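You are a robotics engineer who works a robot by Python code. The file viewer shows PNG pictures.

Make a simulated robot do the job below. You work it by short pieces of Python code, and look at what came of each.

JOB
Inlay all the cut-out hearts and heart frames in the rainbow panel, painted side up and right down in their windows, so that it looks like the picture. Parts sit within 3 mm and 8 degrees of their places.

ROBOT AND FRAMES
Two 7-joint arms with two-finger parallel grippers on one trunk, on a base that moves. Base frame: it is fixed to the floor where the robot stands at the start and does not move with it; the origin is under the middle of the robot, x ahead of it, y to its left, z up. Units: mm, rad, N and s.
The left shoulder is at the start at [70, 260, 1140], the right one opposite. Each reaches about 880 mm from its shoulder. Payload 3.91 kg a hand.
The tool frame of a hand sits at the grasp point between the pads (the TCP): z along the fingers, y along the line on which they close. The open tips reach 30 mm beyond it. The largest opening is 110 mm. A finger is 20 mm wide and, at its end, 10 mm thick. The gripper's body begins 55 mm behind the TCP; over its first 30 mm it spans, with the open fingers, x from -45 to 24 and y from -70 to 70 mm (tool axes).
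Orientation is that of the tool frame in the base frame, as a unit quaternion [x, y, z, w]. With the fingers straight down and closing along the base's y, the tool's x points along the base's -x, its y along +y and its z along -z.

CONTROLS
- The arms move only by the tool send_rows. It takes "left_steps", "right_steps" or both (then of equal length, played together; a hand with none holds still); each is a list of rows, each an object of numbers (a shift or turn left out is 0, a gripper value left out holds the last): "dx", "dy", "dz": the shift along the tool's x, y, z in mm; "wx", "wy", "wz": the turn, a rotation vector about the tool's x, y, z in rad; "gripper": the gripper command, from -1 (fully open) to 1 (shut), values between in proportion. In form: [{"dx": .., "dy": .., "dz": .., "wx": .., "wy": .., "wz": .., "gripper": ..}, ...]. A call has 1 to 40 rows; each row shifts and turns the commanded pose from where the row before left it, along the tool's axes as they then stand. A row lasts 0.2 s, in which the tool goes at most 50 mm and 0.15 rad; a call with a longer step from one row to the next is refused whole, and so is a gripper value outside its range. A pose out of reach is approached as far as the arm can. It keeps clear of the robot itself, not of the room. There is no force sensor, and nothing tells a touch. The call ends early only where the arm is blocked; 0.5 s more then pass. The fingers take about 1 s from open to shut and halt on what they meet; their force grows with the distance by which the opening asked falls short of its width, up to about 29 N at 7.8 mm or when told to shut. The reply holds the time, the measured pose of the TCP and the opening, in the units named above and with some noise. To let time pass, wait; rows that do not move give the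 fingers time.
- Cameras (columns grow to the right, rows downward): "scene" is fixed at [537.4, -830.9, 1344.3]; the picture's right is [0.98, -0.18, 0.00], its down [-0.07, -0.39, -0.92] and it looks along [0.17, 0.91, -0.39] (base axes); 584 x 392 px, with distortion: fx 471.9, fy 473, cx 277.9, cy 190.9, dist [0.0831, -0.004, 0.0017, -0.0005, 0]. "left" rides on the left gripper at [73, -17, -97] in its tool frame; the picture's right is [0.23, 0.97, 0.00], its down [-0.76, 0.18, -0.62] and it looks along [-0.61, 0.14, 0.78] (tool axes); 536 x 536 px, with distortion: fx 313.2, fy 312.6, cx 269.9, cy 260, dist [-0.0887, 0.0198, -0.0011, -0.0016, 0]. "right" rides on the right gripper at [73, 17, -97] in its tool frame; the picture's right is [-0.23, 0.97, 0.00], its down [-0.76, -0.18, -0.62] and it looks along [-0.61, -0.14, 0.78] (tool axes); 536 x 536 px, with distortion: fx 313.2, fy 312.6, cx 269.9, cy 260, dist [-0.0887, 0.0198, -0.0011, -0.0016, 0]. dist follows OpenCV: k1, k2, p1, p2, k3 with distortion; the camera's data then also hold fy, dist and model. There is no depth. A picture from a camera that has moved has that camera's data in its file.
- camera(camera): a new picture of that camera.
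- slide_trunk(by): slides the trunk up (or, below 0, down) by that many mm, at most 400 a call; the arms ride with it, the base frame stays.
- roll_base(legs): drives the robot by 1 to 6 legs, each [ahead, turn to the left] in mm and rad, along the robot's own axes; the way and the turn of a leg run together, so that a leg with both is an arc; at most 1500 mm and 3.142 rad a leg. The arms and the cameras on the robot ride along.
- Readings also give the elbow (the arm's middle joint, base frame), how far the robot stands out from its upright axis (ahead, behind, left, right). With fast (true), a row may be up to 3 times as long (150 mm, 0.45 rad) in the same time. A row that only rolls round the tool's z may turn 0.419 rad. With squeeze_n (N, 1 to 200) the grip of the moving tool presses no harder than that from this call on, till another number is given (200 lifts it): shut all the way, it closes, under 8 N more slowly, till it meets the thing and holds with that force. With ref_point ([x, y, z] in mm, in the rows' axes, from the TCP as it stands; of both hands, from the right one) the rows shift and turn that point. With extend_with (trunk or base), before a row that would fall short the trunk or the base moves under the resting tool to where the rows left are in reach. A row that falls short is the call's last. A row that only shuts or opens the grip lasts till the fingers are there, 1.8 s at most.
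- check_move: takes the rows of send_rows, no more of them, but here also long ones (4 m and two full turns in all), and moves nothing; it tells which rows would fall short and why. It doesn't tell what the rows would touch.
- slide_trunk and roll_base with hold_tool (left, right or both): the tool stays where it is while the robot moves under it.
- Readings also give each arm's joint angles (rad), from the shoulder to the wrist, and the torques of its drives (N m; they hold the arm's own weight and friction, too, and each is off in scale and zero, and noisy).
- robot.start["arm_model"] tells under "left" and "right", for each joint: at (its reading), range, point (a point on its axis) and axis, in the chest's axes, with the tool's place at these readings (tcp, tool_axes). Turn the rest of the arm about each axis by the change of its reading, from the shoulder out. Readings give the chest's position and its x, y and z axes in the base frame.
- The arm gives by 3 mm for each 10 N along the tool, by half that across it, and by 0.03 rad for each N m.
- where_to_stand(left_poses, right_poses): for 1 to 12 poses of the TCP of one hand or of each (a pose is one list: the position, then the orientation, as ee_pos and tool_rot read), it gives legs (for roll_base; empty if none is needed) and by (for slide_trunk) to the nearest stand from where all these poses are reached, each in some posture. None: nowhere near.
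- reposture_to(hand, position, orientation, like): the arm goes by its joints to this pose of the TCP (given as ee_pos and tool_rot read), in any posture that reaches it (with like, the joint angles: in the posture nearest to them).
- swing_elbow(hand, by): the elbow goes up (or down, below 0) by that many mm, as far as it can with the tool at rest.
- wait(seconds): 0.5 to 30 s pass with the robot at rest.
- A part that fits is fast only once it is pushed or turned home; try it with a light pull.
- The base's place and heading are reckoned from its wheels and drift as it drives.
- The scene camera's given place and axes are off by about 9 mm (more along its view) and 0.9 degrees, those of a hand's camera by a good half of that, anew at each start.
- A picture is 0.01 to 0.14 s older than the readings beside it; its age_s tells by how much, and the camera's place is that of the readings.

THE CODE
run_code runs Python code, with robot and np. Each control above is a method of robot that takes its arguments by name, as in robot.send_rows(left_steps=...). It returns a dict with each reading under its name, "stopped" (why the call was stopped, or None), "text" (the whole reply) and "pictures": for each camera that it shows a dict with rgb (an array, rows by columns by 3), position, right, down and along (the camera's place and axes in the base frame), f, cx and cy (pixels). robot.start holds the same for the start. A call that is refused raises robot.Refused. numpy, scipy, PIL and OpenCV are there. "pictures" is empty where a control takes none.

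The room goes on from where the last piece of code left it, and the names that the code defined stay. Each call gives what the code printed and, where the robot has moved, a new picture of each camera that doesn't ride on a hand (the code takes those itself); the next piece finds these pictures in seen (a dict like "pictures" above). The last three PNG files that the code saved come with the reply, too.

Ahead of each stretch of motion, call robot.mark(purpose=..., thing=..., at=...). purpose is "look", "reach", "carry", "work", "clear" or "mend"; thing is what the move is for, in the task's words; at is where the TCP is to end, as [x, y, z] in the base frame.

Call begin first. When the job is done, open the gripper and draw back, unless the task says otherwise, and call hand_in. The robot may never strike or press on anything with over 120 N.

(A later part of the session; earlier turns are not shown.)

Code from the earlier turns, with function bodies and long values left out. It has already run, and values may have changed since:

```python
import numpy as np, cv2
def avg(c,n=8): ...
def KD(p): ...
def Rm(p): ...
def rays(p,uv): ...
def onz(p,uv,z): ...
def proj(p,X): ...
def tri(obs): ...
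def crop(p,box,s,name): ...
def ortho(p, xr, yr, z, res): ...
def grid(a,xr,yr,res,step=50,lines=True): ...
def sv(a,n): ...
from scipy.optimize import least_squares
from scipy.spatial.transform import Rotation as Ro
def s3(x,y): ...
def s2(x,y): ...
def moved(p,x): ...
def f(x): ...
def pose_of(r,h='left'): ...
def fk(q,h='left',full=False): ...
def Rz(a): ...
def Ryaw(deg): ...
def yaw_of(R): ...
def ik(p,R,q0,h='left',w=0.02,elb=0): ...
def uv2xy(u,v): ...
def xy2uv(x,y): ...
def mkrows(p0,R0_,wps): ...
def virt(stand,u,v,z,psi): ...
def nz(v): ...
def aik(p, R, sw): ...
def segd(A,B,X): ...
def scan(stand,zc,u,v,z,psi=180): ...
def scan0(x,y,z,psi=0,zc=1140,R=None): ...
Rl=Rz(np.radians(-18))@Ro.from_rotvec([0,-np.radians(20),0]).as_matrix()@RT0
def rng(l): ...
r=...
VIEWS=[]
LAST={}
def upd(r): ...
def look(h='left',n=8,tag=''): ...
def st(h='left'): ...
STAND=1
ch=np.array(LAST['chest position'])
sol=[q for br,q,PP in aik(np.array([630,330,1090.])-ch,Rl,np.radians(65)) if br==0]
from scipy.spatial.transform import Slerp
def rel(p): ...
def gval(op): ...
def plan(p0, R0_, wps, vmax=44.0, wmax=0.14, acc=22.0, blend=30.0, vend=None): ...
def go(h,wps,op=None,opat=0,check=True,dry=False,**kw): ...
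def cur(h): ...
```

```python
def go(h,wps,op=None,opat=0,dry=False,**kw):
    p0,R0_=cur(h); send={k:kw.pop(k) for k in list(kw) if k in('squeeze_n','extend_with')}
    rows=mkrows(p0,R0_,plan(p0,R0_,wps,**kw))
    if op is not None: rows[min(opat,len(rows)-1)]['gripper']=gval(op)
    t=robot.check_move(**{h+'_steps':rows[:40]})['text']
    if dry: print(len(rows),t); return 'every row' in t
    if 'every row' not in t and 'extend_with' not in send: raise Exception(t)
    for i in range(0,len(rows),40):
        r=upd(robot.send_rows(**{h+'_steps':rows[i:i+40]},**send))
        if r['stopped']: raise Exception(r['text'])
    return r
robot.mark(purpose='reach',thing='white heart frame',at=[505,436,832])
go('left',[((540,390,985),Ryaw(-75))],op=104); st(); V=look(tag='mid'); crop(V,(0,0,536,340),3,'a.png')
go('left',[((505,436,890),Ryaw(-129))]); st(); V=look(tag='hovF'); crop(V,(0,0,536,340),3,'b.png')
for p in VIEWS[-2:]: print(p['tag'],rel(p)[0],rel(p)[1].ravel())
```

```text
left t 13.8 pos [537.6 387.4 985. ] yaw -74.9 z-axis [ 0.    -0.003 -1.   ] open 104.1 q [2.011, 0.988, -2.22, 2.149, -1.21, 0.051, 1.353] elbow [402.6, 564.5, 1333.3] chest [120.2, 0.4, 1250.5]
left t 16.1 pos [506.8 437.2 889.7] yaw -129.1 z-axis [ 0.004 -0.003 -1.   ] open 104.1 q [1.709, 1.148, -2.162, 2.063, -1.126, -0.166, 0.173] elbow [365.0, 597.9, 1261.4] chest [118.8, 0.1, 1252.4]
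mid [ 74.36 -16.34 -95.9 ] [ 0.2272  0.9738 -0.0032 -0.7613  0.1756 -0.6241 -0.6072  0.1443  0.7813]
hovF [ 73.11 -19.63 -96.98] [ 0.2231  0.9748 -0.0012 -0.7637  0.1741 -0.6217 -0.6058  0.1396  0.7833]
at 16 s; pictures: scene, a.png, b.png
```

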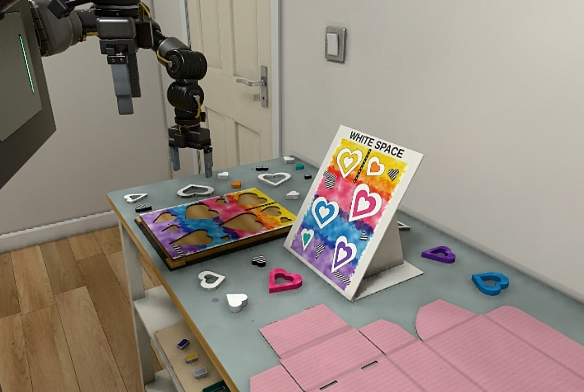

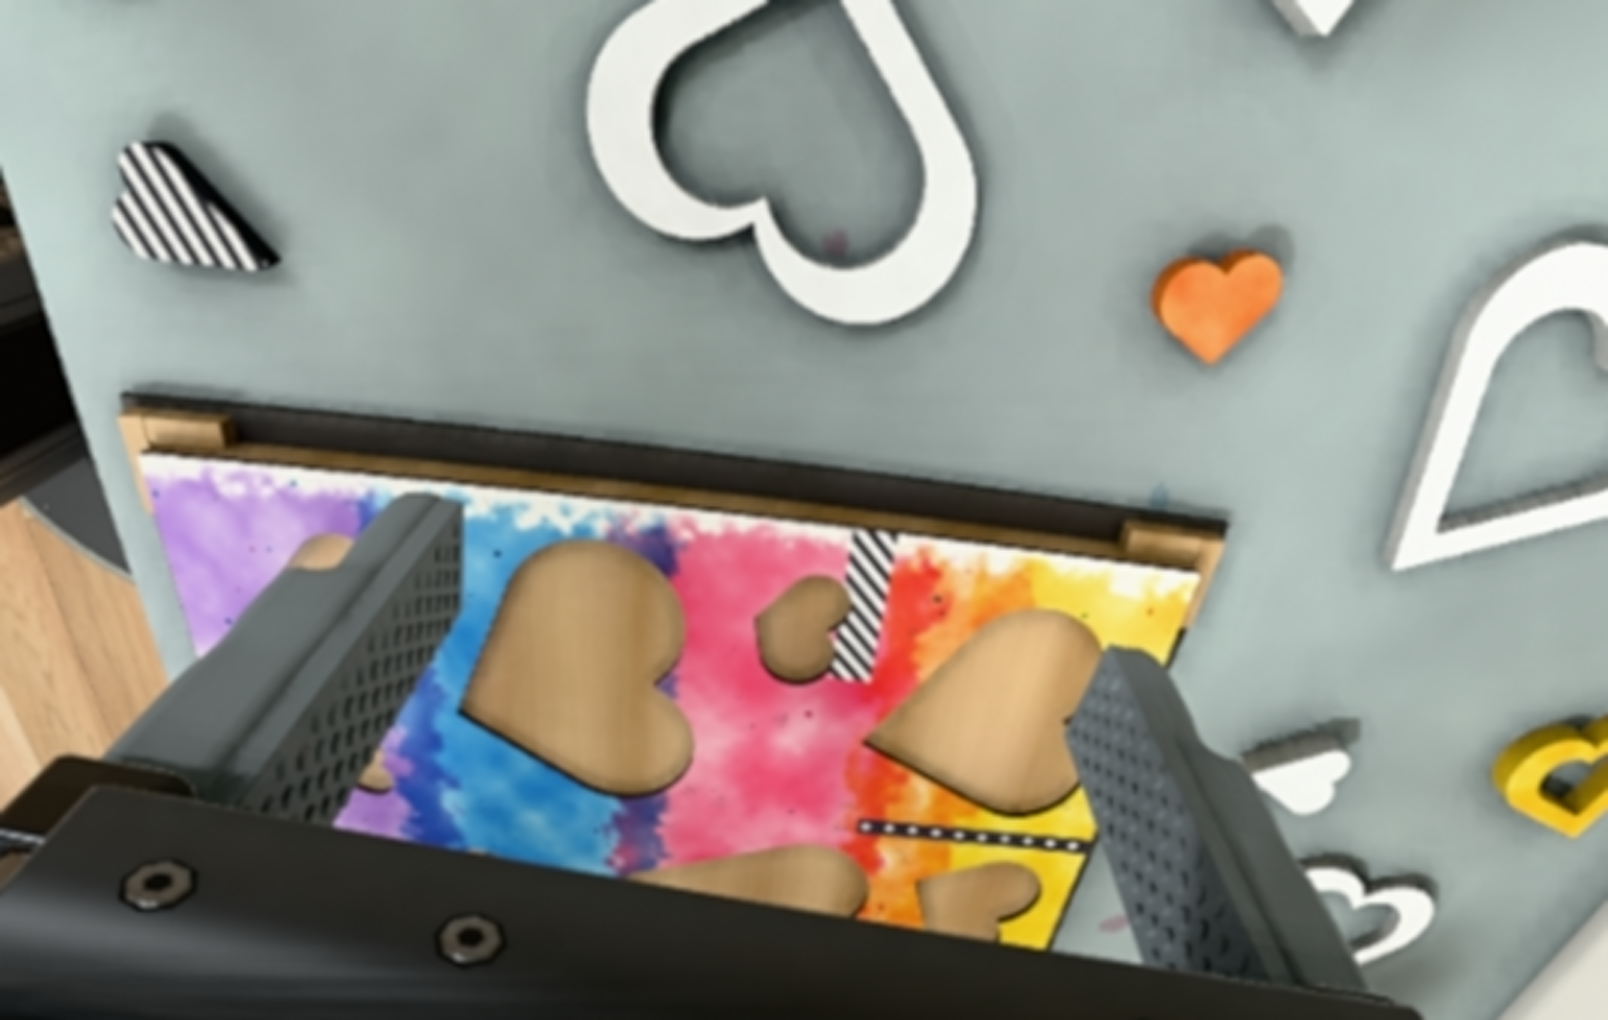

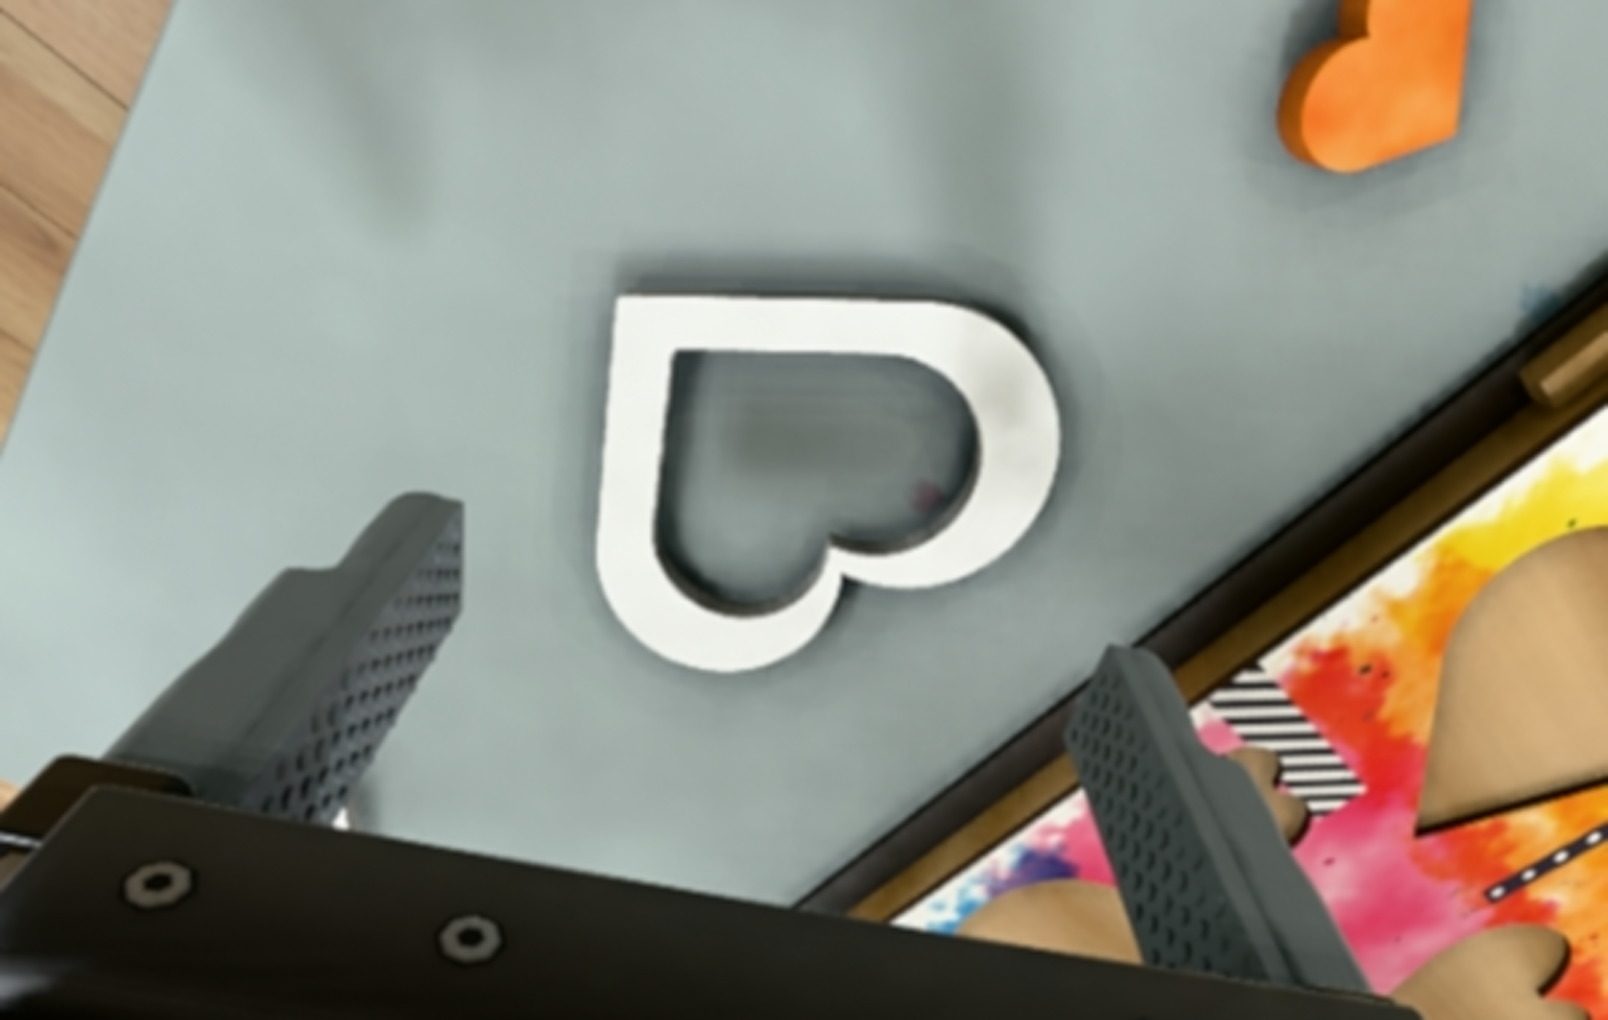

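```python
def zoom(p,c,hw=14,s=20,gam=.7):
    x0,y0=int(c[0])-hw,int(c[1])-hw
    a=p['rgb'][y0:y0+2*hw,x0:x0+2*hw].astype(np.float32)
    a=cv2.resize(a,None,fx=s,fy=s,interpolation=cv2.INTER_CUBIC); a=np.ascontiguousarray((np.clip(a,0,255)/255)**gam*255).astype(np.uint8)
    for k in range(0,2*hw):
        if (x0+k)%5==0: cv2.line(a,(int((k+.5)*s),0),(int((k+.5)*s),2*hw*s),(255,0,0),1);cv2.putText(a,str(x0+k),(int((k+.5)*s)+2,12),0,.45,(255,255,0),1)
        if (y0+k)%5==0: cv2.line(a,(0,int((k+.5)*s)),(2*hw*s,int((k+.5)*s)),(255,0,0),1);cv2.putText(a,str(y0+k),(2,int((k+.5)*s)-2),0,.45,(255,255,0),1)
    return a
Vh=avg('left',30); VIEWS[-1]['rgb']=Vh['rgb']; V=VIEWS[-1]
cs=[s3(463,502),s3(462,607),s3(1112,645),s3(1066,735)]
V1=[v for v in VIEWS if v['tag']=='look1'][0]
cs1=[s3(442,500),s3(443,603),s3(1128,649),s3(1081,738)]
sv(np.vstack([np.hstack([zoom(V,c,10) for c in cs]),np.hstack([zoom(V1,c,10) for c in cs1])]),'a.png')
```

```text
at 16 s; pictures: a.png
```

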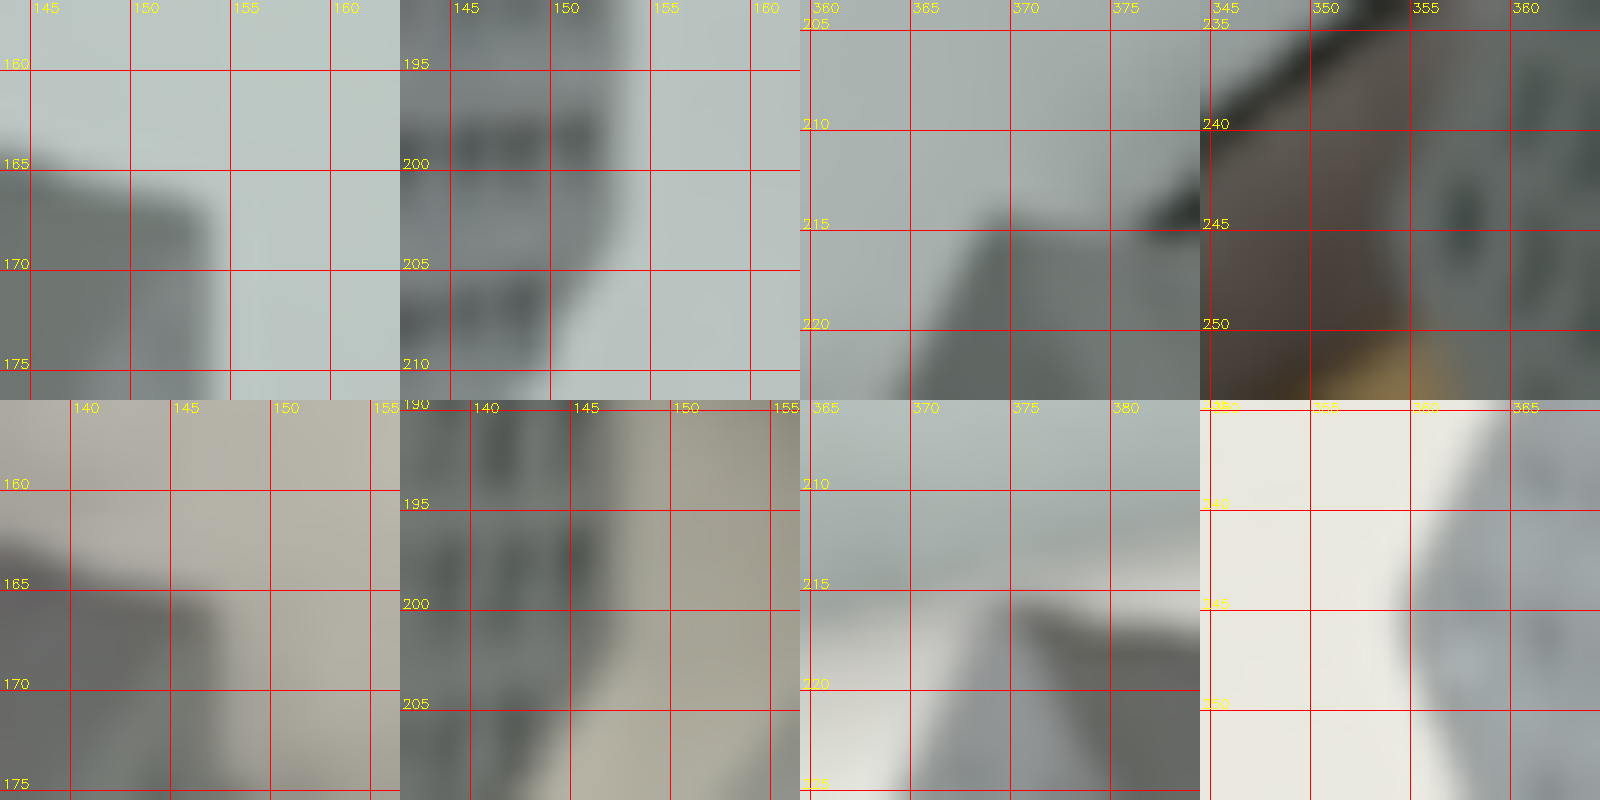

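```python
def nomount(h):
    s=1 if h=='left' else -1
    a=np.arctan2(0.2268,0.9739); t=np.arctan2(0.6229,0.7823)
    al=np.array([-np.sin(t)*np.cos(a),s*np.sin(t)*np.sin(a),np.cos(t)]); ri=np.array([s*np.sin(a),np.cos(a),0]); dn=np.cross(al,ri)
    return np.array([73.04,-s*17.04,-97.]),np.array([ri,dn,al])
MX={'left':np.zeros(6),'right':np.zeros(6)}
def mount(h,x=None):
    x=MX[h] if x is None else x
    c,M=nomount(h); return c+x[:3],M@cv2.Rodrigues(np.array(x[3:6],float))[0].T
def tool_from_cam(p):
    c,M=nomount(p['hand']); R=Rm(p).T@M; return np.array(p['position'])-R@c,R
def camat(p,t,R,x=None):
    c,M=mount(p['hand'],x); q=dict(p); q['position']=t+R@c; q['right'],q['down'],q['along']=M@R.T; q['T']=(t,R); return q
FING={'left':[(104.1,[(154.2,166.4),(153.7,203.3),(369.0,214.0),(353.5,244.5)]),(109.9,[(147.4,165.0),(147.2,202.0),(374.7,215.0),(359.0,245.6)])]}
def fing_res(h,x,w,p):
    q=camat(p,np.zeros(3),np.eye(3),x);r=[]
    for op,uv in FING[h]:
        X=[[w,-op/2,30],[-w,-op/2,30],[w,op/2,30],[-w,op/2,30]]
        r.append((proj(q,X)-uv).ravel())
    return np.concatenate(r)
o=least_squares(lambda x:np.r_[fing_res('left',x[:6],x[6],V)/.4,x[:3]/4,x[3:6]/.008,(x[6]-10)/1],np.r_[np.zeros(6),10])
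print(o.x.round(4),fing_res('left',o.x[:6],o.x[6],V).round(2)); MX['left']=o.x[:6].copy()
# heart model: (x,y,theta,r,d,L); local +X from tip to notch, lobe centres (0,+-d), tip (-L,0)
def hgeo(r,d,L):
    D=np.hypot(L,d); ha=np.arctan2(d,L)+np.arcsin(min(r/D,.999)); sl=np.sqrt(max(D*D-r*r,1e-6))
    an=np.arctan2(-d,np.sqrt(max(r*r-d*d,1e-6)))
    return ha,sl,an
def hpts(H,step=1.5,gap=2.0):
    x,y,th,r,d,L=H[:6]; ha,sl,an=hgeo(r,d,L)
    s=np.arange(gap,sl,step); P=np.c_[-L+s*np.cos(ha),s*np.sin(ha)]; N=np.tile([-np.sin(ha),np.cos(ha)],(len(s),1))
    a=np.arange(np.pi/2+ha,an+gap/r-1e-9,-step/r); N2=np.c_[np.cos(a),np.sin(a)]
    P=np.r_[P,N2*r+[0,d]];N=np.r_[N,N2]
    if gap==0: P=np.r_[P,[[np.sqrt(max(r*r-d*d,0)),0]]];N=np.r_[N,[[1,0]]]
    P=np.r_[P,(P*[1,-1])[::-1]];N=np.r_[N,(N*[1,-1])[::-1]]
    Q=Rz(th)[:2,:2]; return P@Q.T+[x,y],N@Q.T
def hsdf(H,P):
    x,y,th,r,d,L=H[:6]; ha,sl,an=hgeo(r,d,L)
    q=(P[:,:2]-[x,y])@Rz(th)[:2,:2]; X=q[:,0];Y=np.abs(q[:,1])
    s=(X+L)*np.cos(ha)+Y*np.sin(ha)
    return np.where(s<sl,-(X+L)*np.sin(ha)+Y*np.cos(ha),np.hypot(X,Y-d)-r)
def hinit(tip,notch,W):
    tip=np.array(tip,float);notch=np.array(notch,float); v=notch-tip; n=np.linalg.norm(v); r=W*.29; d=W*.21; e=np.sqrt(r*r-d*d)
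    c=notch-v/n*e; return np.array([c[0],c[1],np.arctan2(v[1],v[0]),r,d,n-e])
def gmask(p,margin=4):
    q=camat(p,np.zeros(3),np.eye(3)); m=np.zeros((536,536),np.uint8); o=p['open']/2
    for s in(-1,1):
        for (z0,z1,t) in((8,30.3,10),(-45,9,16.5)):
            X=[[x,s*y,z] for x in(-10.3,10.3) for y in(o-.3,o+t) for z in(z0,z1)]
            cv2.fillConvexPoly(m,cv2.convexHull(proj(q,X).round().astype(np.int32)),1)
        X=[[x,s*y,z] for x in(-14,14) for y in(o+2,o+26) for z in(-55,-28)]
        cv2.fillConvexPoly(m,cv2.convexHull(proj(q,X).round().astype(np.int32)),1)
    poly=[(0,285),(30,261),(250,297),(472,332),(536,400),(536,536),(0,536)] if p['hand']=='left' else [(0,430),(40,355),(280,326),(536,283),(536,536),(0,536)]
    cv2.fillPoly(m,[np.array(poly,np.int32)],1)
    m[:1]=1;m[:,:1]=1;m[:,-1:]=1
    return cv2.dilate(m,np.ones((2*margin+1,2*margin+1),np.uint8))
for v in VIEWS: v['T0']=tool_from_cam(v); v['cam']=camat(v,*v['T0']); v['mask']=gmask(v)
a=V['rgb'].copy(); a[V['mask']>0]*=[1,.6,.6]; crop({'rgb':a},(0,0,536,400),2,'a.png')
xr=(330,800);yr=(30,560)
ims=[ortho(v['cam'],xr,yr,815,.9) for v in VIEWS]
sv(np.vstack([np.hstack([grid(i,xr,yr,.9,50,False) for i in ims[:3]]),np.hstack([grid(i,xr,yr,.9,50,False) for i in ims[3:6]])]),'b.png')
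```

```text
[ 1.0451e+00  3.3271e+00 -7.1103e+00  2.2000e-03 -4.0000e-03 -8.6000e-03
  9.6502e+00] [-0.11 -0.08 -0.35  0.05  0.1  -0.12  0.4  -0.01  0.23 -0.02  0.15  0.15
 -0.3   0.12 -0.09 -0.06]
at 16 s; pictures: a.png, b.png
```

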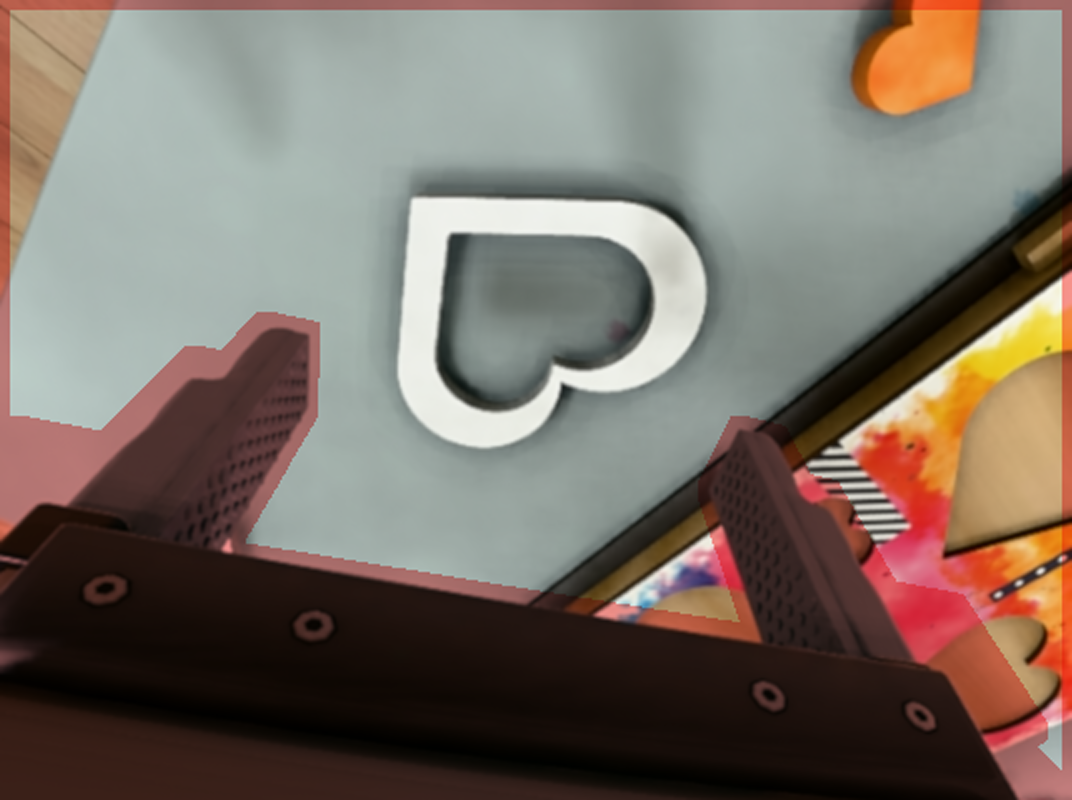

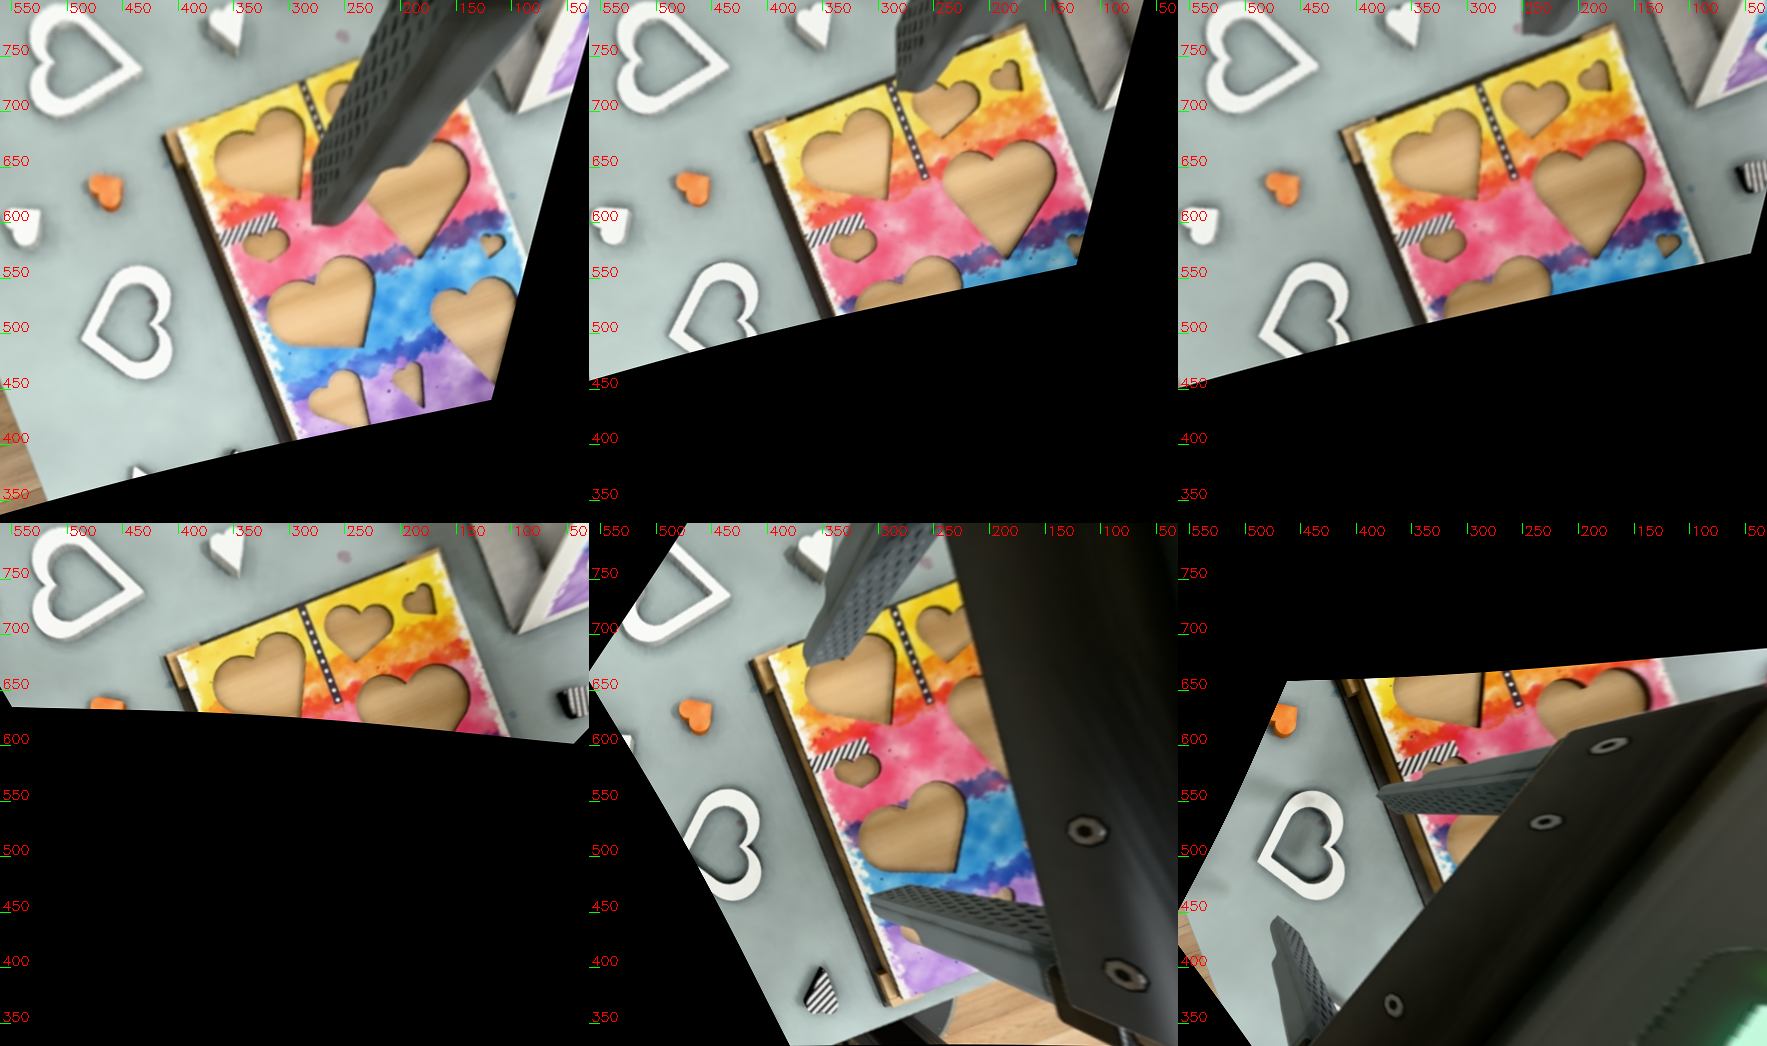

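```python
from scipy.ndimage import map_coordinates, gaussian_filter1d
def gmask(p,margin=4):
    q=camat(p,np.zeros(3),np.eye(3)); m=np.zeros((536,536),np.uint8); o=p['open']/2
    for s in(-1,1):
        for (z0,z1,t) in((8,30.3,10),(-45,9,16.5)):
            X=[[x,s*y,z] for x in(-10.3,10.3) for y in(o-.3,o+t) for z in(z0,z1)]
            cv2.fillConvexPoly(m,cv2.convexHull(proj(q,X).round().astype(np.int32)),1)
        X=[[x,s*y,z] for x in(-14,14) for y in(o+2,o+19) for z in(-55,-33)]
        cv2.fillConvexPoly(m,cv2.convexHull(proj(q,X).round().astype(np.int32)),1)
    poly=[(0,285),(30,261),(250,297),(472,332),(536,400),(536,536),(0,536)] if p['hand']=='left' else [(0,430),(40,355),(280,326),(536,283),(536,536),(0,536)]
    cv2.fillPoly(m,[np.array(poly,np.int32)],1)
    m[:1]=1;m[:,:1]=1;m[:,-1:]=1
    return cv2.dilate(m,np.ones((2*margin+1,2*margin+1),np.uint8))
def edges(v,H,z,hole=False,mode='first',k=3.,cam=None,step=None,mask=None,frac=.4):
    # returns pixel edge points, px per mm along the normal, wall-visible flag
    c=cam or v['cam']; dist=np.linalg.norm(np.r_[H[:2],z]-c['position'])
    P,N=hpts(H,step or max(1.,2*dist/313),gap=max(2.,3*dist/313))
    if hole: N=-N     # N points away from the material
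    P3=np.c_[P,np.full(len(P),z)];N3=np.c_[N,np.zeros(len(P))];T3=np.c_[-N[:,1],N[:,0],np.zeros(len(P))]
    uv=proj(c,P3); t=proj(c,P3+.1*T3)-uv; dn=(proj(c,P3+.1*N3)-uv)*10
    ok=(uv[:,0]>3)&(uv[:,0]<532)&(uv[:,1]>3)&(uv[:,1]<532)
    mk=v['mask'] if mask is None else mask
    ok[ok]=mk[uv[ok,1].round().astype(int),uv[ok,0].round().astype(int)]==0
    if ok.sum()<3: return np.zeros((0,2)),np.zeros(0),np.zeros(0,bool)
    uv,t,dn,P3,N3=uv[ok],t[ok],dn[ok],P3[ok],N3[ok]
    t/=np.linalg.norm(t,axis=1,keepdims=True); n=np.c_[t[:,1],-t[:,0]]; n*=np.sign((n*dn).sum(1))[:,None]; sc=(n*dn).sum(1)
    wall=((c['position']-P3)*N3).sum(1)>0
    s=np.arange(-k-1,k+1.01,.25); G=uv[:,None,None,:]+s[None,:,None,None]*n[:,None,None,:]+np.array([-.7,0,.7])[None,None,:,None]*t[:,None,None,:]
    pr=np.stack([map_coordinates(v['rgb'][...,i],[G[...,1],G[...,0]],order=3 if False else 1,mode='nearest').mean(2) for i in range(3)],-1)
    d=gaussian_filter1d(pr,2.2,axis=1,order=1)*4
    g=np.linalg.norm(d,axis=2)
    if mode=='white': g=np.maximum(-d.mean(2),0)*1.7
    if mode=='win': g=np.where(wall[:,None]&(d.mean(2)>0),0,g)
    out=[];keep=[]
    for i in range(len(uv)):
        gi=g[i]; pk=[j for j in range(4,len(s)-4) if gi[j]>=gi[j-1] and gi[j]>gi[j+1] and gi[j]>9]
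        if not pk: continue
        mx=max(gi[j] for j in pk)
        if mode in('first','white'): j=[j for j in pk if gi[j]>=frac*mx][0]
        else: j=max(pk,key=lambda j:gi[j]*np.exp(-.5*(s[j]/k)**2))
        de=gi[j-1]-2*gi[j]+gi[j+1]; off=s[j]+(.25*.5*(gi[j-1]-gi[j+1])/de if de<0 else 0)
        out.append(uv[i]+off*n[i]);keep.append(i)
    return np.array(out).reshape(-1,2),sc[keep],wall[keep]
def fit1(v,H,z,hole=False,mode='first',free='all',ks=(8,5,3,2.5),cam=None,mask=None,ret=False):
    H=np.array(H,float); c=cam or v['cam']; n=6 if free=='all' else 3; H0=H.copy()
    for k in ks:
        uv,sc,w=edges(v,H,z,hole,mode,k,cam=c,mask=mask)
        if len(uv)<8: return (H,99,0) 
        P=onz(c,uv,z)
        f=lambda x:np.r_[hsdf(np.r_[x,H[n:]],P)*sc/.4,(x[3:]-H0[3:n])/3,(x[:3]-H0[:3])/[20,20,.5]]
        o=least_squares(f,H[:n],loss='cauchy' if k<4 else 'soft_l1',f_scale=1.5); H[:n]=o.x
    r=hsdf(H,P)*sc
    return H,np.median(np.abs(r)),len(r)
def draw(v,items,box=None,s=3,name='a.png',cam=None,gam=1.):
    c=cam or v['cam']; box=box or (0,0,536,340); x0,y0,x1,y1=[int(b) for b in box]
    a=cv2.resize(v['rgb'][y0:y1,x0:x1].astype(np.float32),None,fx=s,fy=s,interpolation=cv2.INTER_CUBIC); a=np.ascontiguousarray(((np.clip(a,0,255)/255)**gam*255).astype(np.uint8))
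    for it in items:
        H,z=it[:2]; col=it[2] if len(it)>2 else (255,0,0)
        P,_=hpts(H,1.5,0); uv=(proj(c,np.c_[P,np.full(len(P),z)])-[x0,y0]+.5)*s-.5
        for q in uv:
            if abs(q).max()<5000: cv2.circle(a,(int(q[0]*16),int(q[1]*16)),14,col,-1,cv2.LINE_AA,4)
    if name: sv(a,name)
    return a
for v in VIEWS: v['mask']=gmask(v)
VT={v['tag']:v for v in VIEWS}
def hpx(v,tip,notch,W,z,s=s3): 
    a=onz(v['cam'],[s(*tip),s(*notch)],z); return hinit(a[0,:2],a[1,:2],W)
HM={}
v=VT['hovF']; zf=806
HM['Fo']=fit1(v,hpx(v,(617,296),(840,573),101,zf),zf,mode='white'); HM['Fo_in']=fit1(v,hpx(v,(676,351),(830,541),75,zf),zf,True,mode='white')
v=VT['look1']
for n,tip,no,W in [('Eo',(1140,323),(1341,338),100),('Ao',(738,568),(869,543),88),('Jo',(578,721),(624,652),72)]: HM[n]=fit1(v,hpx(v,tip,no,W,zf),zf,mode='white')
v=VT['start']; zp=815
for n,tip,no,W in [('wF',(219,145),(292,255),103),('wA',(311,366),(361,445),90),('wD',(352,298),(362,332),42),('wI',(114,12),(152,93),28),('wG',(52,239),(58,268),20)]: HM[n]=fit1(v,hpx(v,tip,no,W,zp,s2),zp,True,mode='win',ks=(4,3,2.5))
v=VT['look1']
for n,tip,no,W in [('wB',(623,174),(639,291),62),('wC',(477,297),(540,341),31)]: HM[n]=fit1(v,hpx(v,tip,no,W,zp),zp,True,mode='win',ks=(4,3,2.5))
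HM['wE']=fit1(VT['trunk'],hinit((566,184),(658,197),102),zp,True,mode='win',ks=(4,3,2.5))
for k,h in HM.items(): print(k,h[0].round(2),round(h[1],2),h[2])
its=[(h[0],zp if k[0]=='w' else zf) for k,h in HM.items()]
draw(VT['start'],its,name='a.png');draw(VT['look1'],its,name='b.png');_=draw(VT['mid'],its,name='c.png')
```

```text
Fo [505.13 437.03  -1.35  26.6   21.91  52.85] 0.07 153
Fo_in [508.7  437.85  -1.51  20.79  15.6   33.42] 0.16 132
Eo [752.18 506.99   1.46  26.17  24.88  75.14] 0.09 99
Ao [864.51 304.23   1.88  26.79  18.58  59.72] 0.14 81
Jo [964.55 160.67   2.5   21.86  17.19  77.26] 0.16 70
wF [529.61 266.77   0.68  27.34  22.89  54.29] 0.13 75
wA [6.6797e+02 3.2646e+02 6.5000e-01 2.6950e+01 1.8650e+01 6.0640e+01] 0.15 71
wD [5.8163e+02 3.2031e+02 1.7000e-01 1.2290e+01 9.1300e+00 1.8090e+01] 0.27 36
wI [462.59 193.56   0.47   8.93   5.88  35.12] 0.11 33
wG [ 5.8304e+02  1.1673e+02 -1.7000e-01  7.0500e+00  4.5900e+00  1.7030e+01] 0.1 18
wB [ 7.0853e+02  2.3965e+02 -2.0000e-02  1.8500e+01  1.0950e+01  3.4690e+01] 0.11 56
wC [733.05 184.52   0.84   9.91   5.94  23.35] 0.16 32
wE [6.4247e+02 1.9058e+02 9.0000e-02 3.0440e+01 2.1260e+01 7.7710e+01] 0.15 83
at 16 s; pictures: a.png, b.png, c.png
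```

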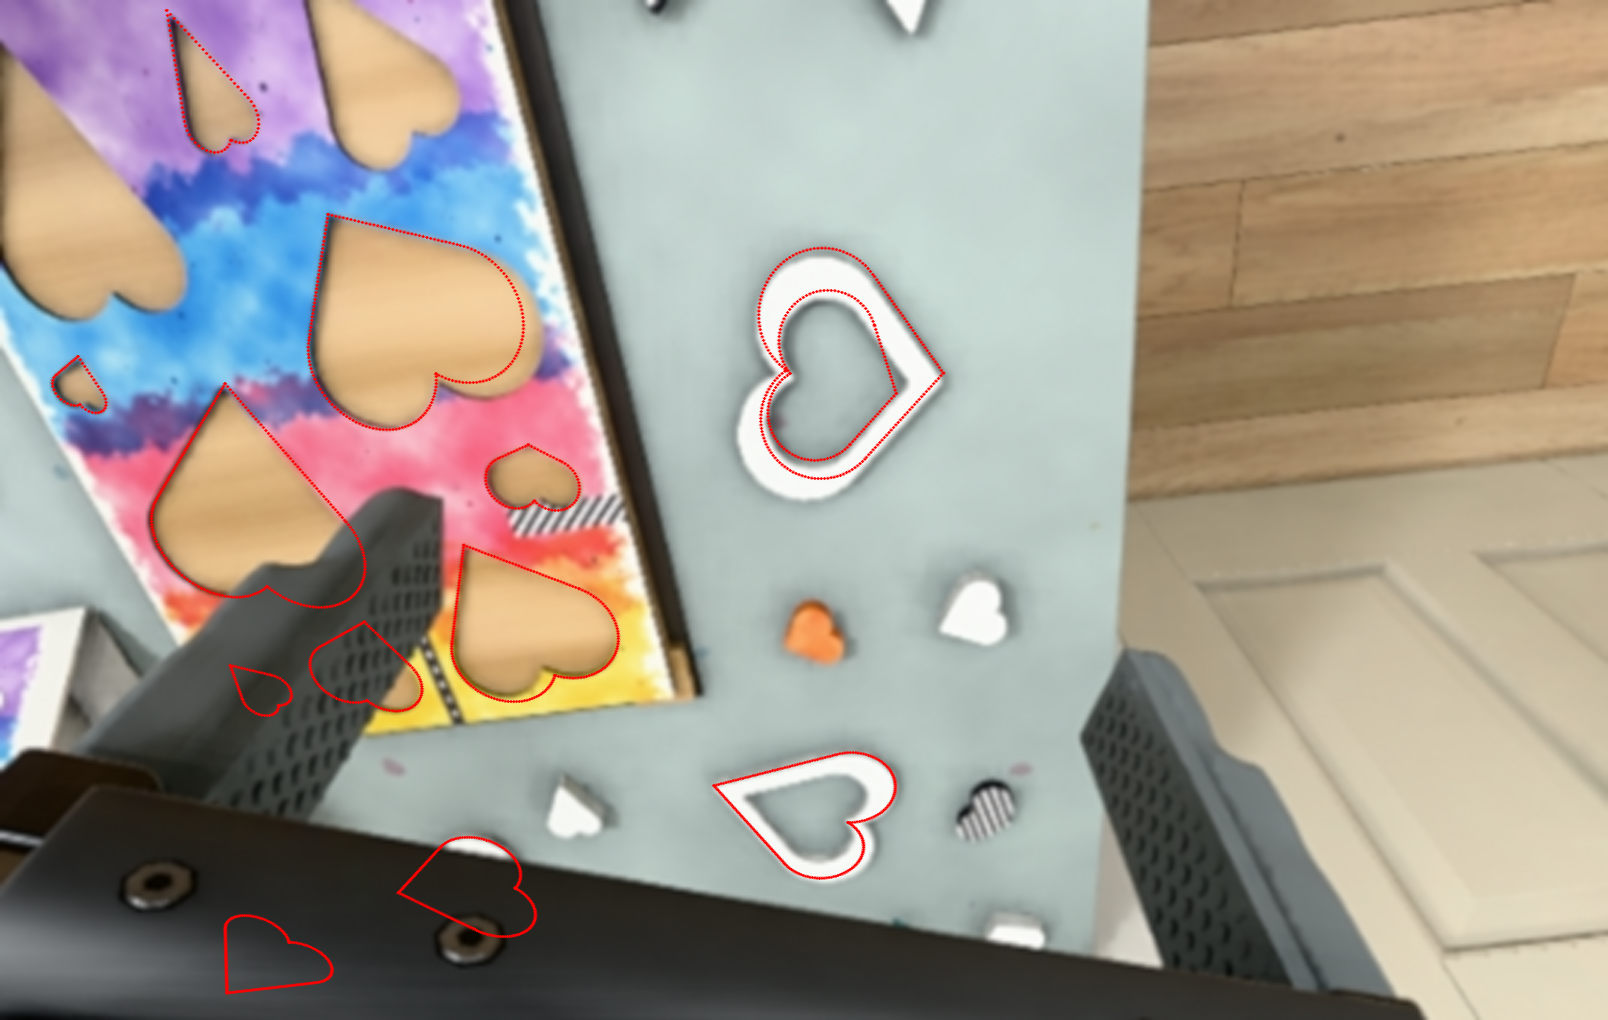

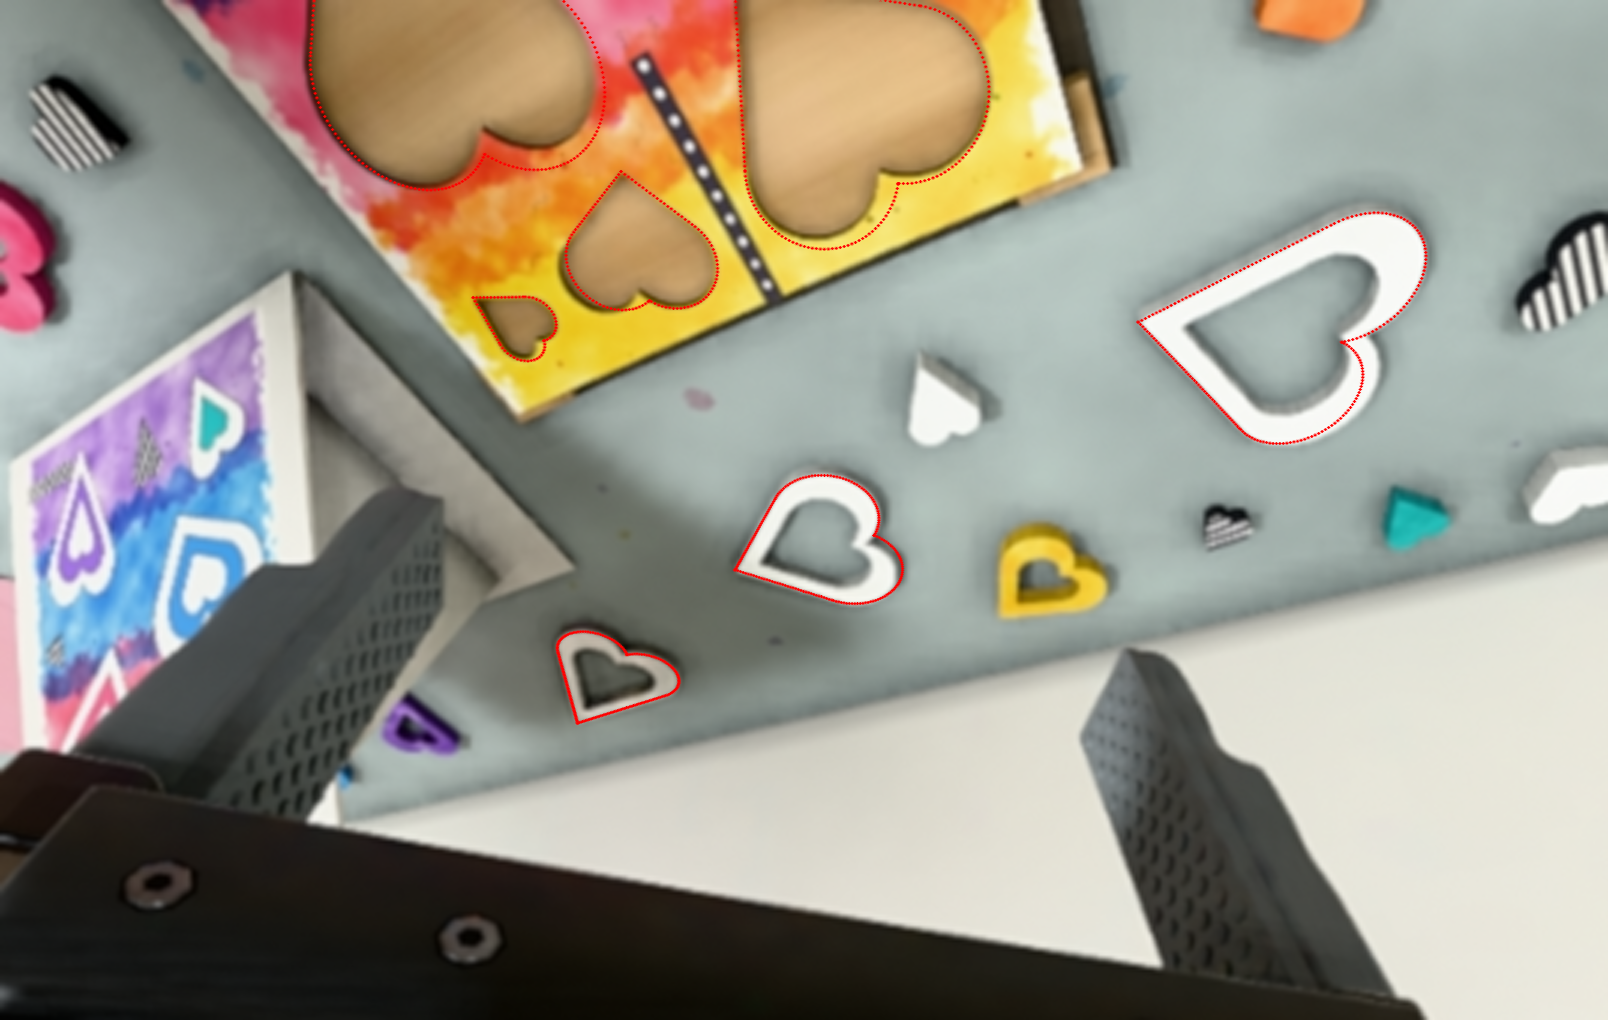

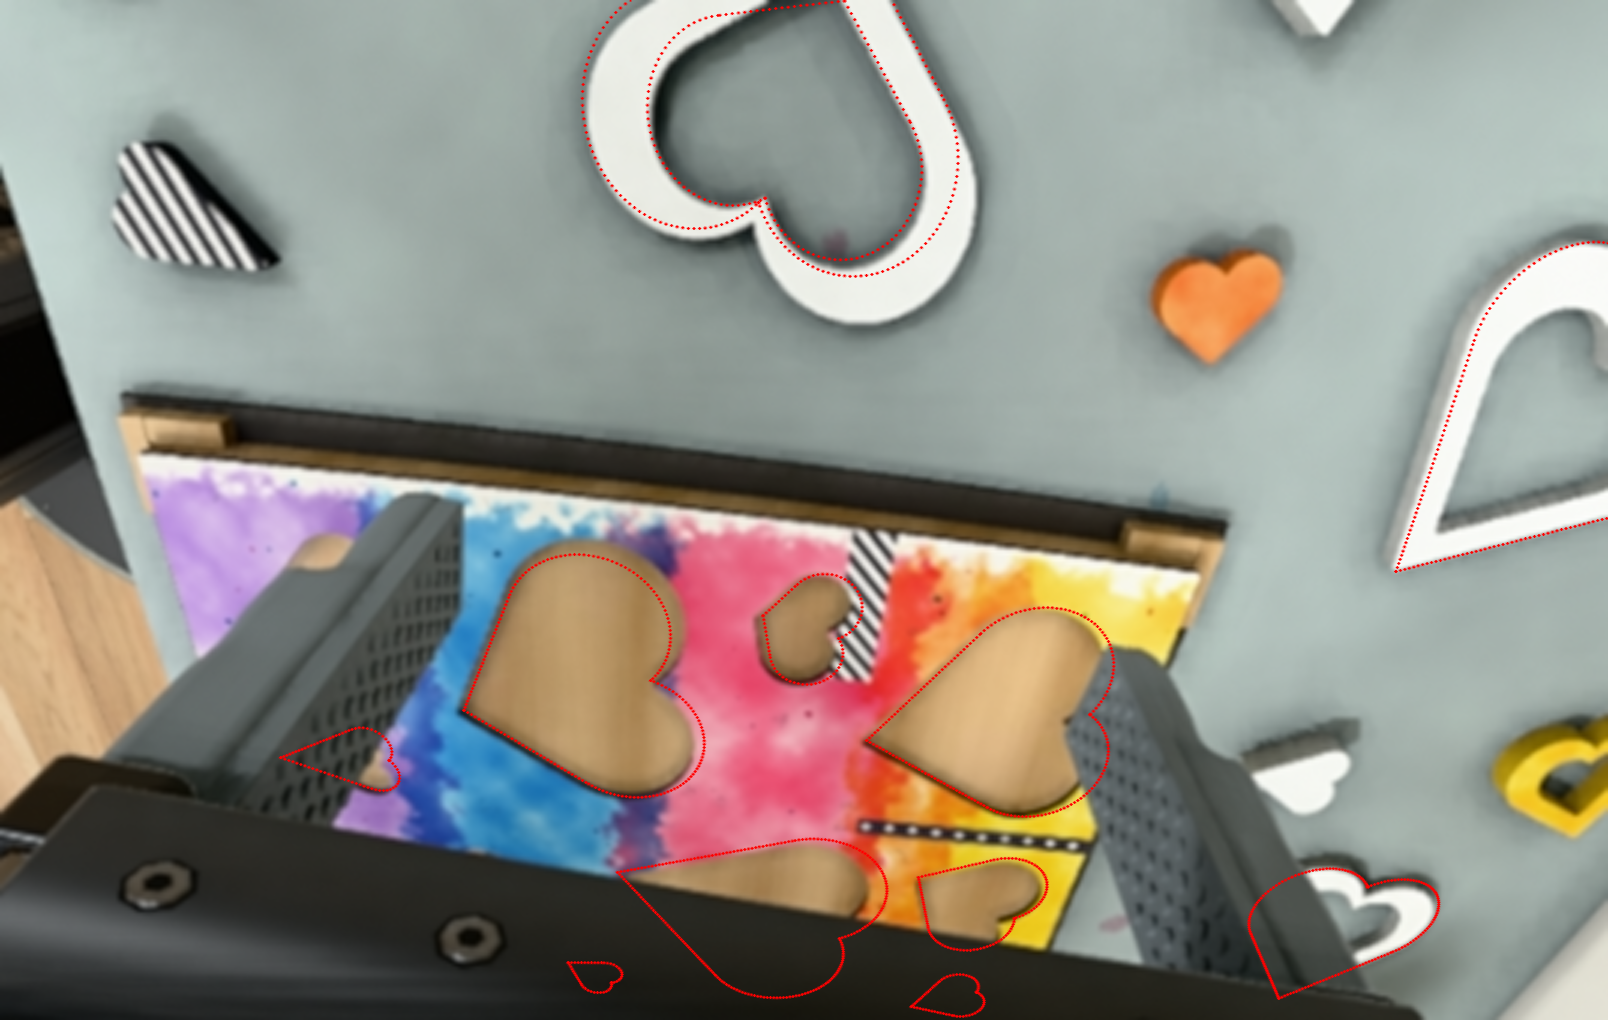

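```python
# H=(x,y,th,r1,r2,d,Lx,Ly): lobe 1 at (0,+d), lobe 2 at (0,-d), tip at (-Lx,Ly)
def hside(r,d,Lx,Ly):
    D=np.hypot(Lx,d-Ly); return np.arctan2(d-Ly,Lx)+np.arcsin(min(r/D,.999)),np.sqrt(max(D*D-r*r,1e-6))
def hnotch(H):
    r1,r2,d=H[3:6]; ny=(r2*r2-r1*r1)/(4*d); return np.sqrt(max(r1*r1-(ny-d)**2,1e-6)),ny
def hpts(H,step=1.5,gap=2.0):
    x,y,th,r1,r2,d,Lx,Ly=H[:8]; nx,ny=hnotch(H); PP=[];NN=[]
    for sg,r in((1,r1),(-1,r2)):
        ha,sl=hside(r,d,Lx,sg*Ly); an=np.arctan2(sg*ny-d,nx)
        s=np.arange(gap,sl,step); P=np.c_[-Lx+s*np.cos(ha),sg*Ly+s*np.sin(ha)]; N=np.tile([-np.sin(ha),np.cos(ha)],(len(s),1))
        a=np.arange(np.pi/2+ha,an+gap/r,-step/r)
        if gap==0: a=np.r_[a,an]
        N2=np.c_[np.cos(a),np.sin(a)]; P=np.r_[P,N2*r+[0,d]]*[1,sg];N=np.r_[N,N2]*[1,sg]
        PP.append(P[::sg]);NN.append(N[::sg])
    Q=Rz(th)[:2,:2]; return np.vstack(PP)@Q.T+[x,y],np.vstack(NN)@Q.T
def hsdf(H,P):
    x,y,th,r1,r2,d,Lx,Ly=H[:8]; nx,ny=hnotch(H)
    q=(P[:,:2]-[x,y])@Rz(th)[:2,:2]; X=q[:,0]; o=[]
    for sg,r in((1,r1),(-1,r2)):
        ha,sl=hside(r,d,Lx,sg*Ly); Y=sg*q[:,1]
        s=(X+Lx)*np.cos(ha)+(Y-sg*Ly)*np.sin(ha)
        o.append(np.where(s<sl,-(X+Lx)*np.sin(ha)+(Y-sg*Ly)*np.cos(ha),np.hypot(X,Y-d)-r))
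    side=(q[:,1]-Ly)*(nx+Lx)-(X+Lx)*(ny-Ly)>0
    return np.where(X>0,np.minimum(np.hypot(X,q[:,1]-d)-r1,np.hypot(X,q[:,1]+d)-r2),np.where(side,o[0],o[1]))
def hkey(H):
    Q=Rz(H[2])[:2,:2]; return np.array([[-H[6],H[7]],hnotch(H),[0,H[5]],[0,-H[5]]])@Q.T+H[:2]
def hinit(tip,notch,W):
    tip=np.array(tip,float);notch=np.array(notch,float); v=notch-tip; n=np.linalg.norm(v); r=W*.28; d=W*.22; e=np.sqrt(r*r-d*d)
    c=notch-v/n*e; return np.array([c[0],c[1],np.arctan2(v[1],v[0]),r,r,d,n-e,0])
def hfrom(v,pts,z,s=s3,cam=None):
    # pts: tip, notch, then points on the lobes
    a=onz(cam or v['cam'],[s(*p) for p in pts],z)[:,:2]
    W=max(np.linalg.norm(p-q) for p in a[2:] for q in a[2:]); H0=hinit(a[0],a[1],W)
    return least_squares(lambda H:np.r_[(hkey(H)[:2]-a[:2]).ravel(),hsdf(H,a[2:]),(H-H0)[3:]*.05],H0).x
def fit1(v,H,z,hole=False,mode='first',free='all',ks=(6,5,4,3,2.5),cam=None,mask=None,sp=3.):
    H=np.array(H,float); c=cam or v['cam']; n=8 if free=='all' else 3; H0=H.copy()
    for k in ks:
        uv,sc,w=edges(v,H,z,hole,mode,k,cam=c,mask=mask)
        if len(uv)<8: return (H,99,0) 
        P=onz(c,uv,z)
        f=lambda x:np.r_[hsdf(np.r_[x,H[n:]],P)*sc/.4,(x[3:]-H0[3:n])/sp,(x[:3]-H0[:3])/[20,20,.5]]
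        o=least_squares(f,H[:n],loss='cauchy' if k<4 else 'soft_l1',f_scale=1.5); H[:n]=o.x
    r=hsdf(H,P)*sc
    return H,np.percentile(np.abs(r),80),len(r)
np.set_printoptions(suppress=True,linewidth=170)
HM={}
v=VT['hovF']
HM['Fo']=fit1(v,hfrom(v,[(617,296),(840,573),(1060,440),(900,589),(725,672),(597,560)],zf),zf,mode='white'); HM['Fo_in']=fit1(v,hfrom(v,[(676,351),(830,541),(981,450),(880,554),(745,617),(654,530)],zf),zf,True,mode='white')
v=VT['look1']
for n,pts in dict(Eo=[(1140,323),(1341,338),(1427,260),(1375,211),(1382,380),(1285,445)],Ao=[(738,568),(869,543),(820,473),(881,515),(898,570),(855,604)],Jo=[(578,721),(624,652),(585,630),(557,650),(679,682),(650,657)]).items(): HM[n]=fit1(v,hfrom(v,pts,zf),zf,mode='white',ks=(3,3,2.5))
for n,pts in dict(wB=[(623,174),(639,291),(560,262),(610,311),(717,265),(675,307)],wC=[(477,297),(540,341),(557,322),(535,297),(525,358),(503,343)]).items(): HM[n]=fit1(v,hfrom(v,pts,zp),zp,True,mode='win',ks=(3,3,2.5))
v=VT['start']
for n,pts in dict(wF=[(328,216),(437,381),(542,335),(485,397),(385,428),(311,340)],wA=[(465,547),(542,668),(618,638),(575,678),(505,695),(453,635)],wD=[(528,446),(540,500),(580,485),(557,508),(515,506),(487,475)],wI=[(169,15),(229,141),(259,122),(245,142),(213,152),(188,130)],wG=[(78,358),(85,402),(106,400),(97,411),(70,403),(53,382)]).items(): HM[n]=fit1(v,hfrom(v,pts,zp),zp,True,mode='win',ks=(3,3,2.5))
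v=VT['trunk']; a=onz(VT['look1']['cam'],[s3(*p) for p in[(481,127),(595,80),(545,147),(425,186),(306,60)]],zp)[:,:2]
tp=onz(VT['start']['cam'],s3(224,386),zp)[0,:2]; H0=hinit(tp,a[0],102)
H0=least_squares(lambda H:np.r_[(hkey(H)[:2]-[tp,a[0]]).ravel(),hsdf(H,a[1:]),(H-H0)[3:]*.05],H0).x
HM['wE']=fit1(v,H0,zp,True,mode='win',ks=(3,3,2.5))
for k,h in HM.items(): print(k,h[0].round(2),round(h[1],2),h[2])
its=[(h[0],zp if k[0]=='w' else zf) for k,h in HM.items()]
draw(VT['hovF'],its,name='a.png');draw(VT['look1'],its,name='b.png');_=draw(VT['mid'],its,name='c.png')
```

```text
Fo [507.41 434.3   -1.48  29.41  26.62  23.71  55.3   -9.13] 0.11 228
Fo_in [507.64 437.25  -1.48  20.87  18.78  16.62  39.19  -6.13] 0.12 160
Eo [751.02 508.08   1.51  26.27  29.41  23.49  76.14   2.5 ] 0.09 111
Ao [866.15 304.42   1.85  26.67  23.36  20.55  59.77  -0.85] 0.13 84
Jo [963.23 158.82   2.4   19.95  23.86  17.44  76.44  -9.56] 0.11 71
wB [710.06 236.12   0.1   18.7   16.15  14.29  35.66   7.97] 0.08 68
wC [733.67 183.75   0.78   9.87   7.87   7.12  23.27  -0.83] 0.07 33
wF [531.31 269.52   0.55  30.61  27.44  23.99  56.77  -8.69] 0.21 103
wA [668.98 324.94   0.63  26.87  23.45  20.69  60.62   0.34] 0.16 73
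wD [581.54 321.63   0.14  11.32  13.28   9.14  18.11  -2.25] 0.17 36
wI [463.48 192.92   0.61   9.21   7.83   6.59  35.18   5.97] 0.14 35
wG [583.36 117.56  -0.15   6.22   7.87   4.68  17.45  -0.06] 0.1 18
wE [641.58 191.81   0.14  26.88  29.94  23.33  76.88   2.86] 0.17 86
at 16 s; pictures: a.png, b.png, c.png
```

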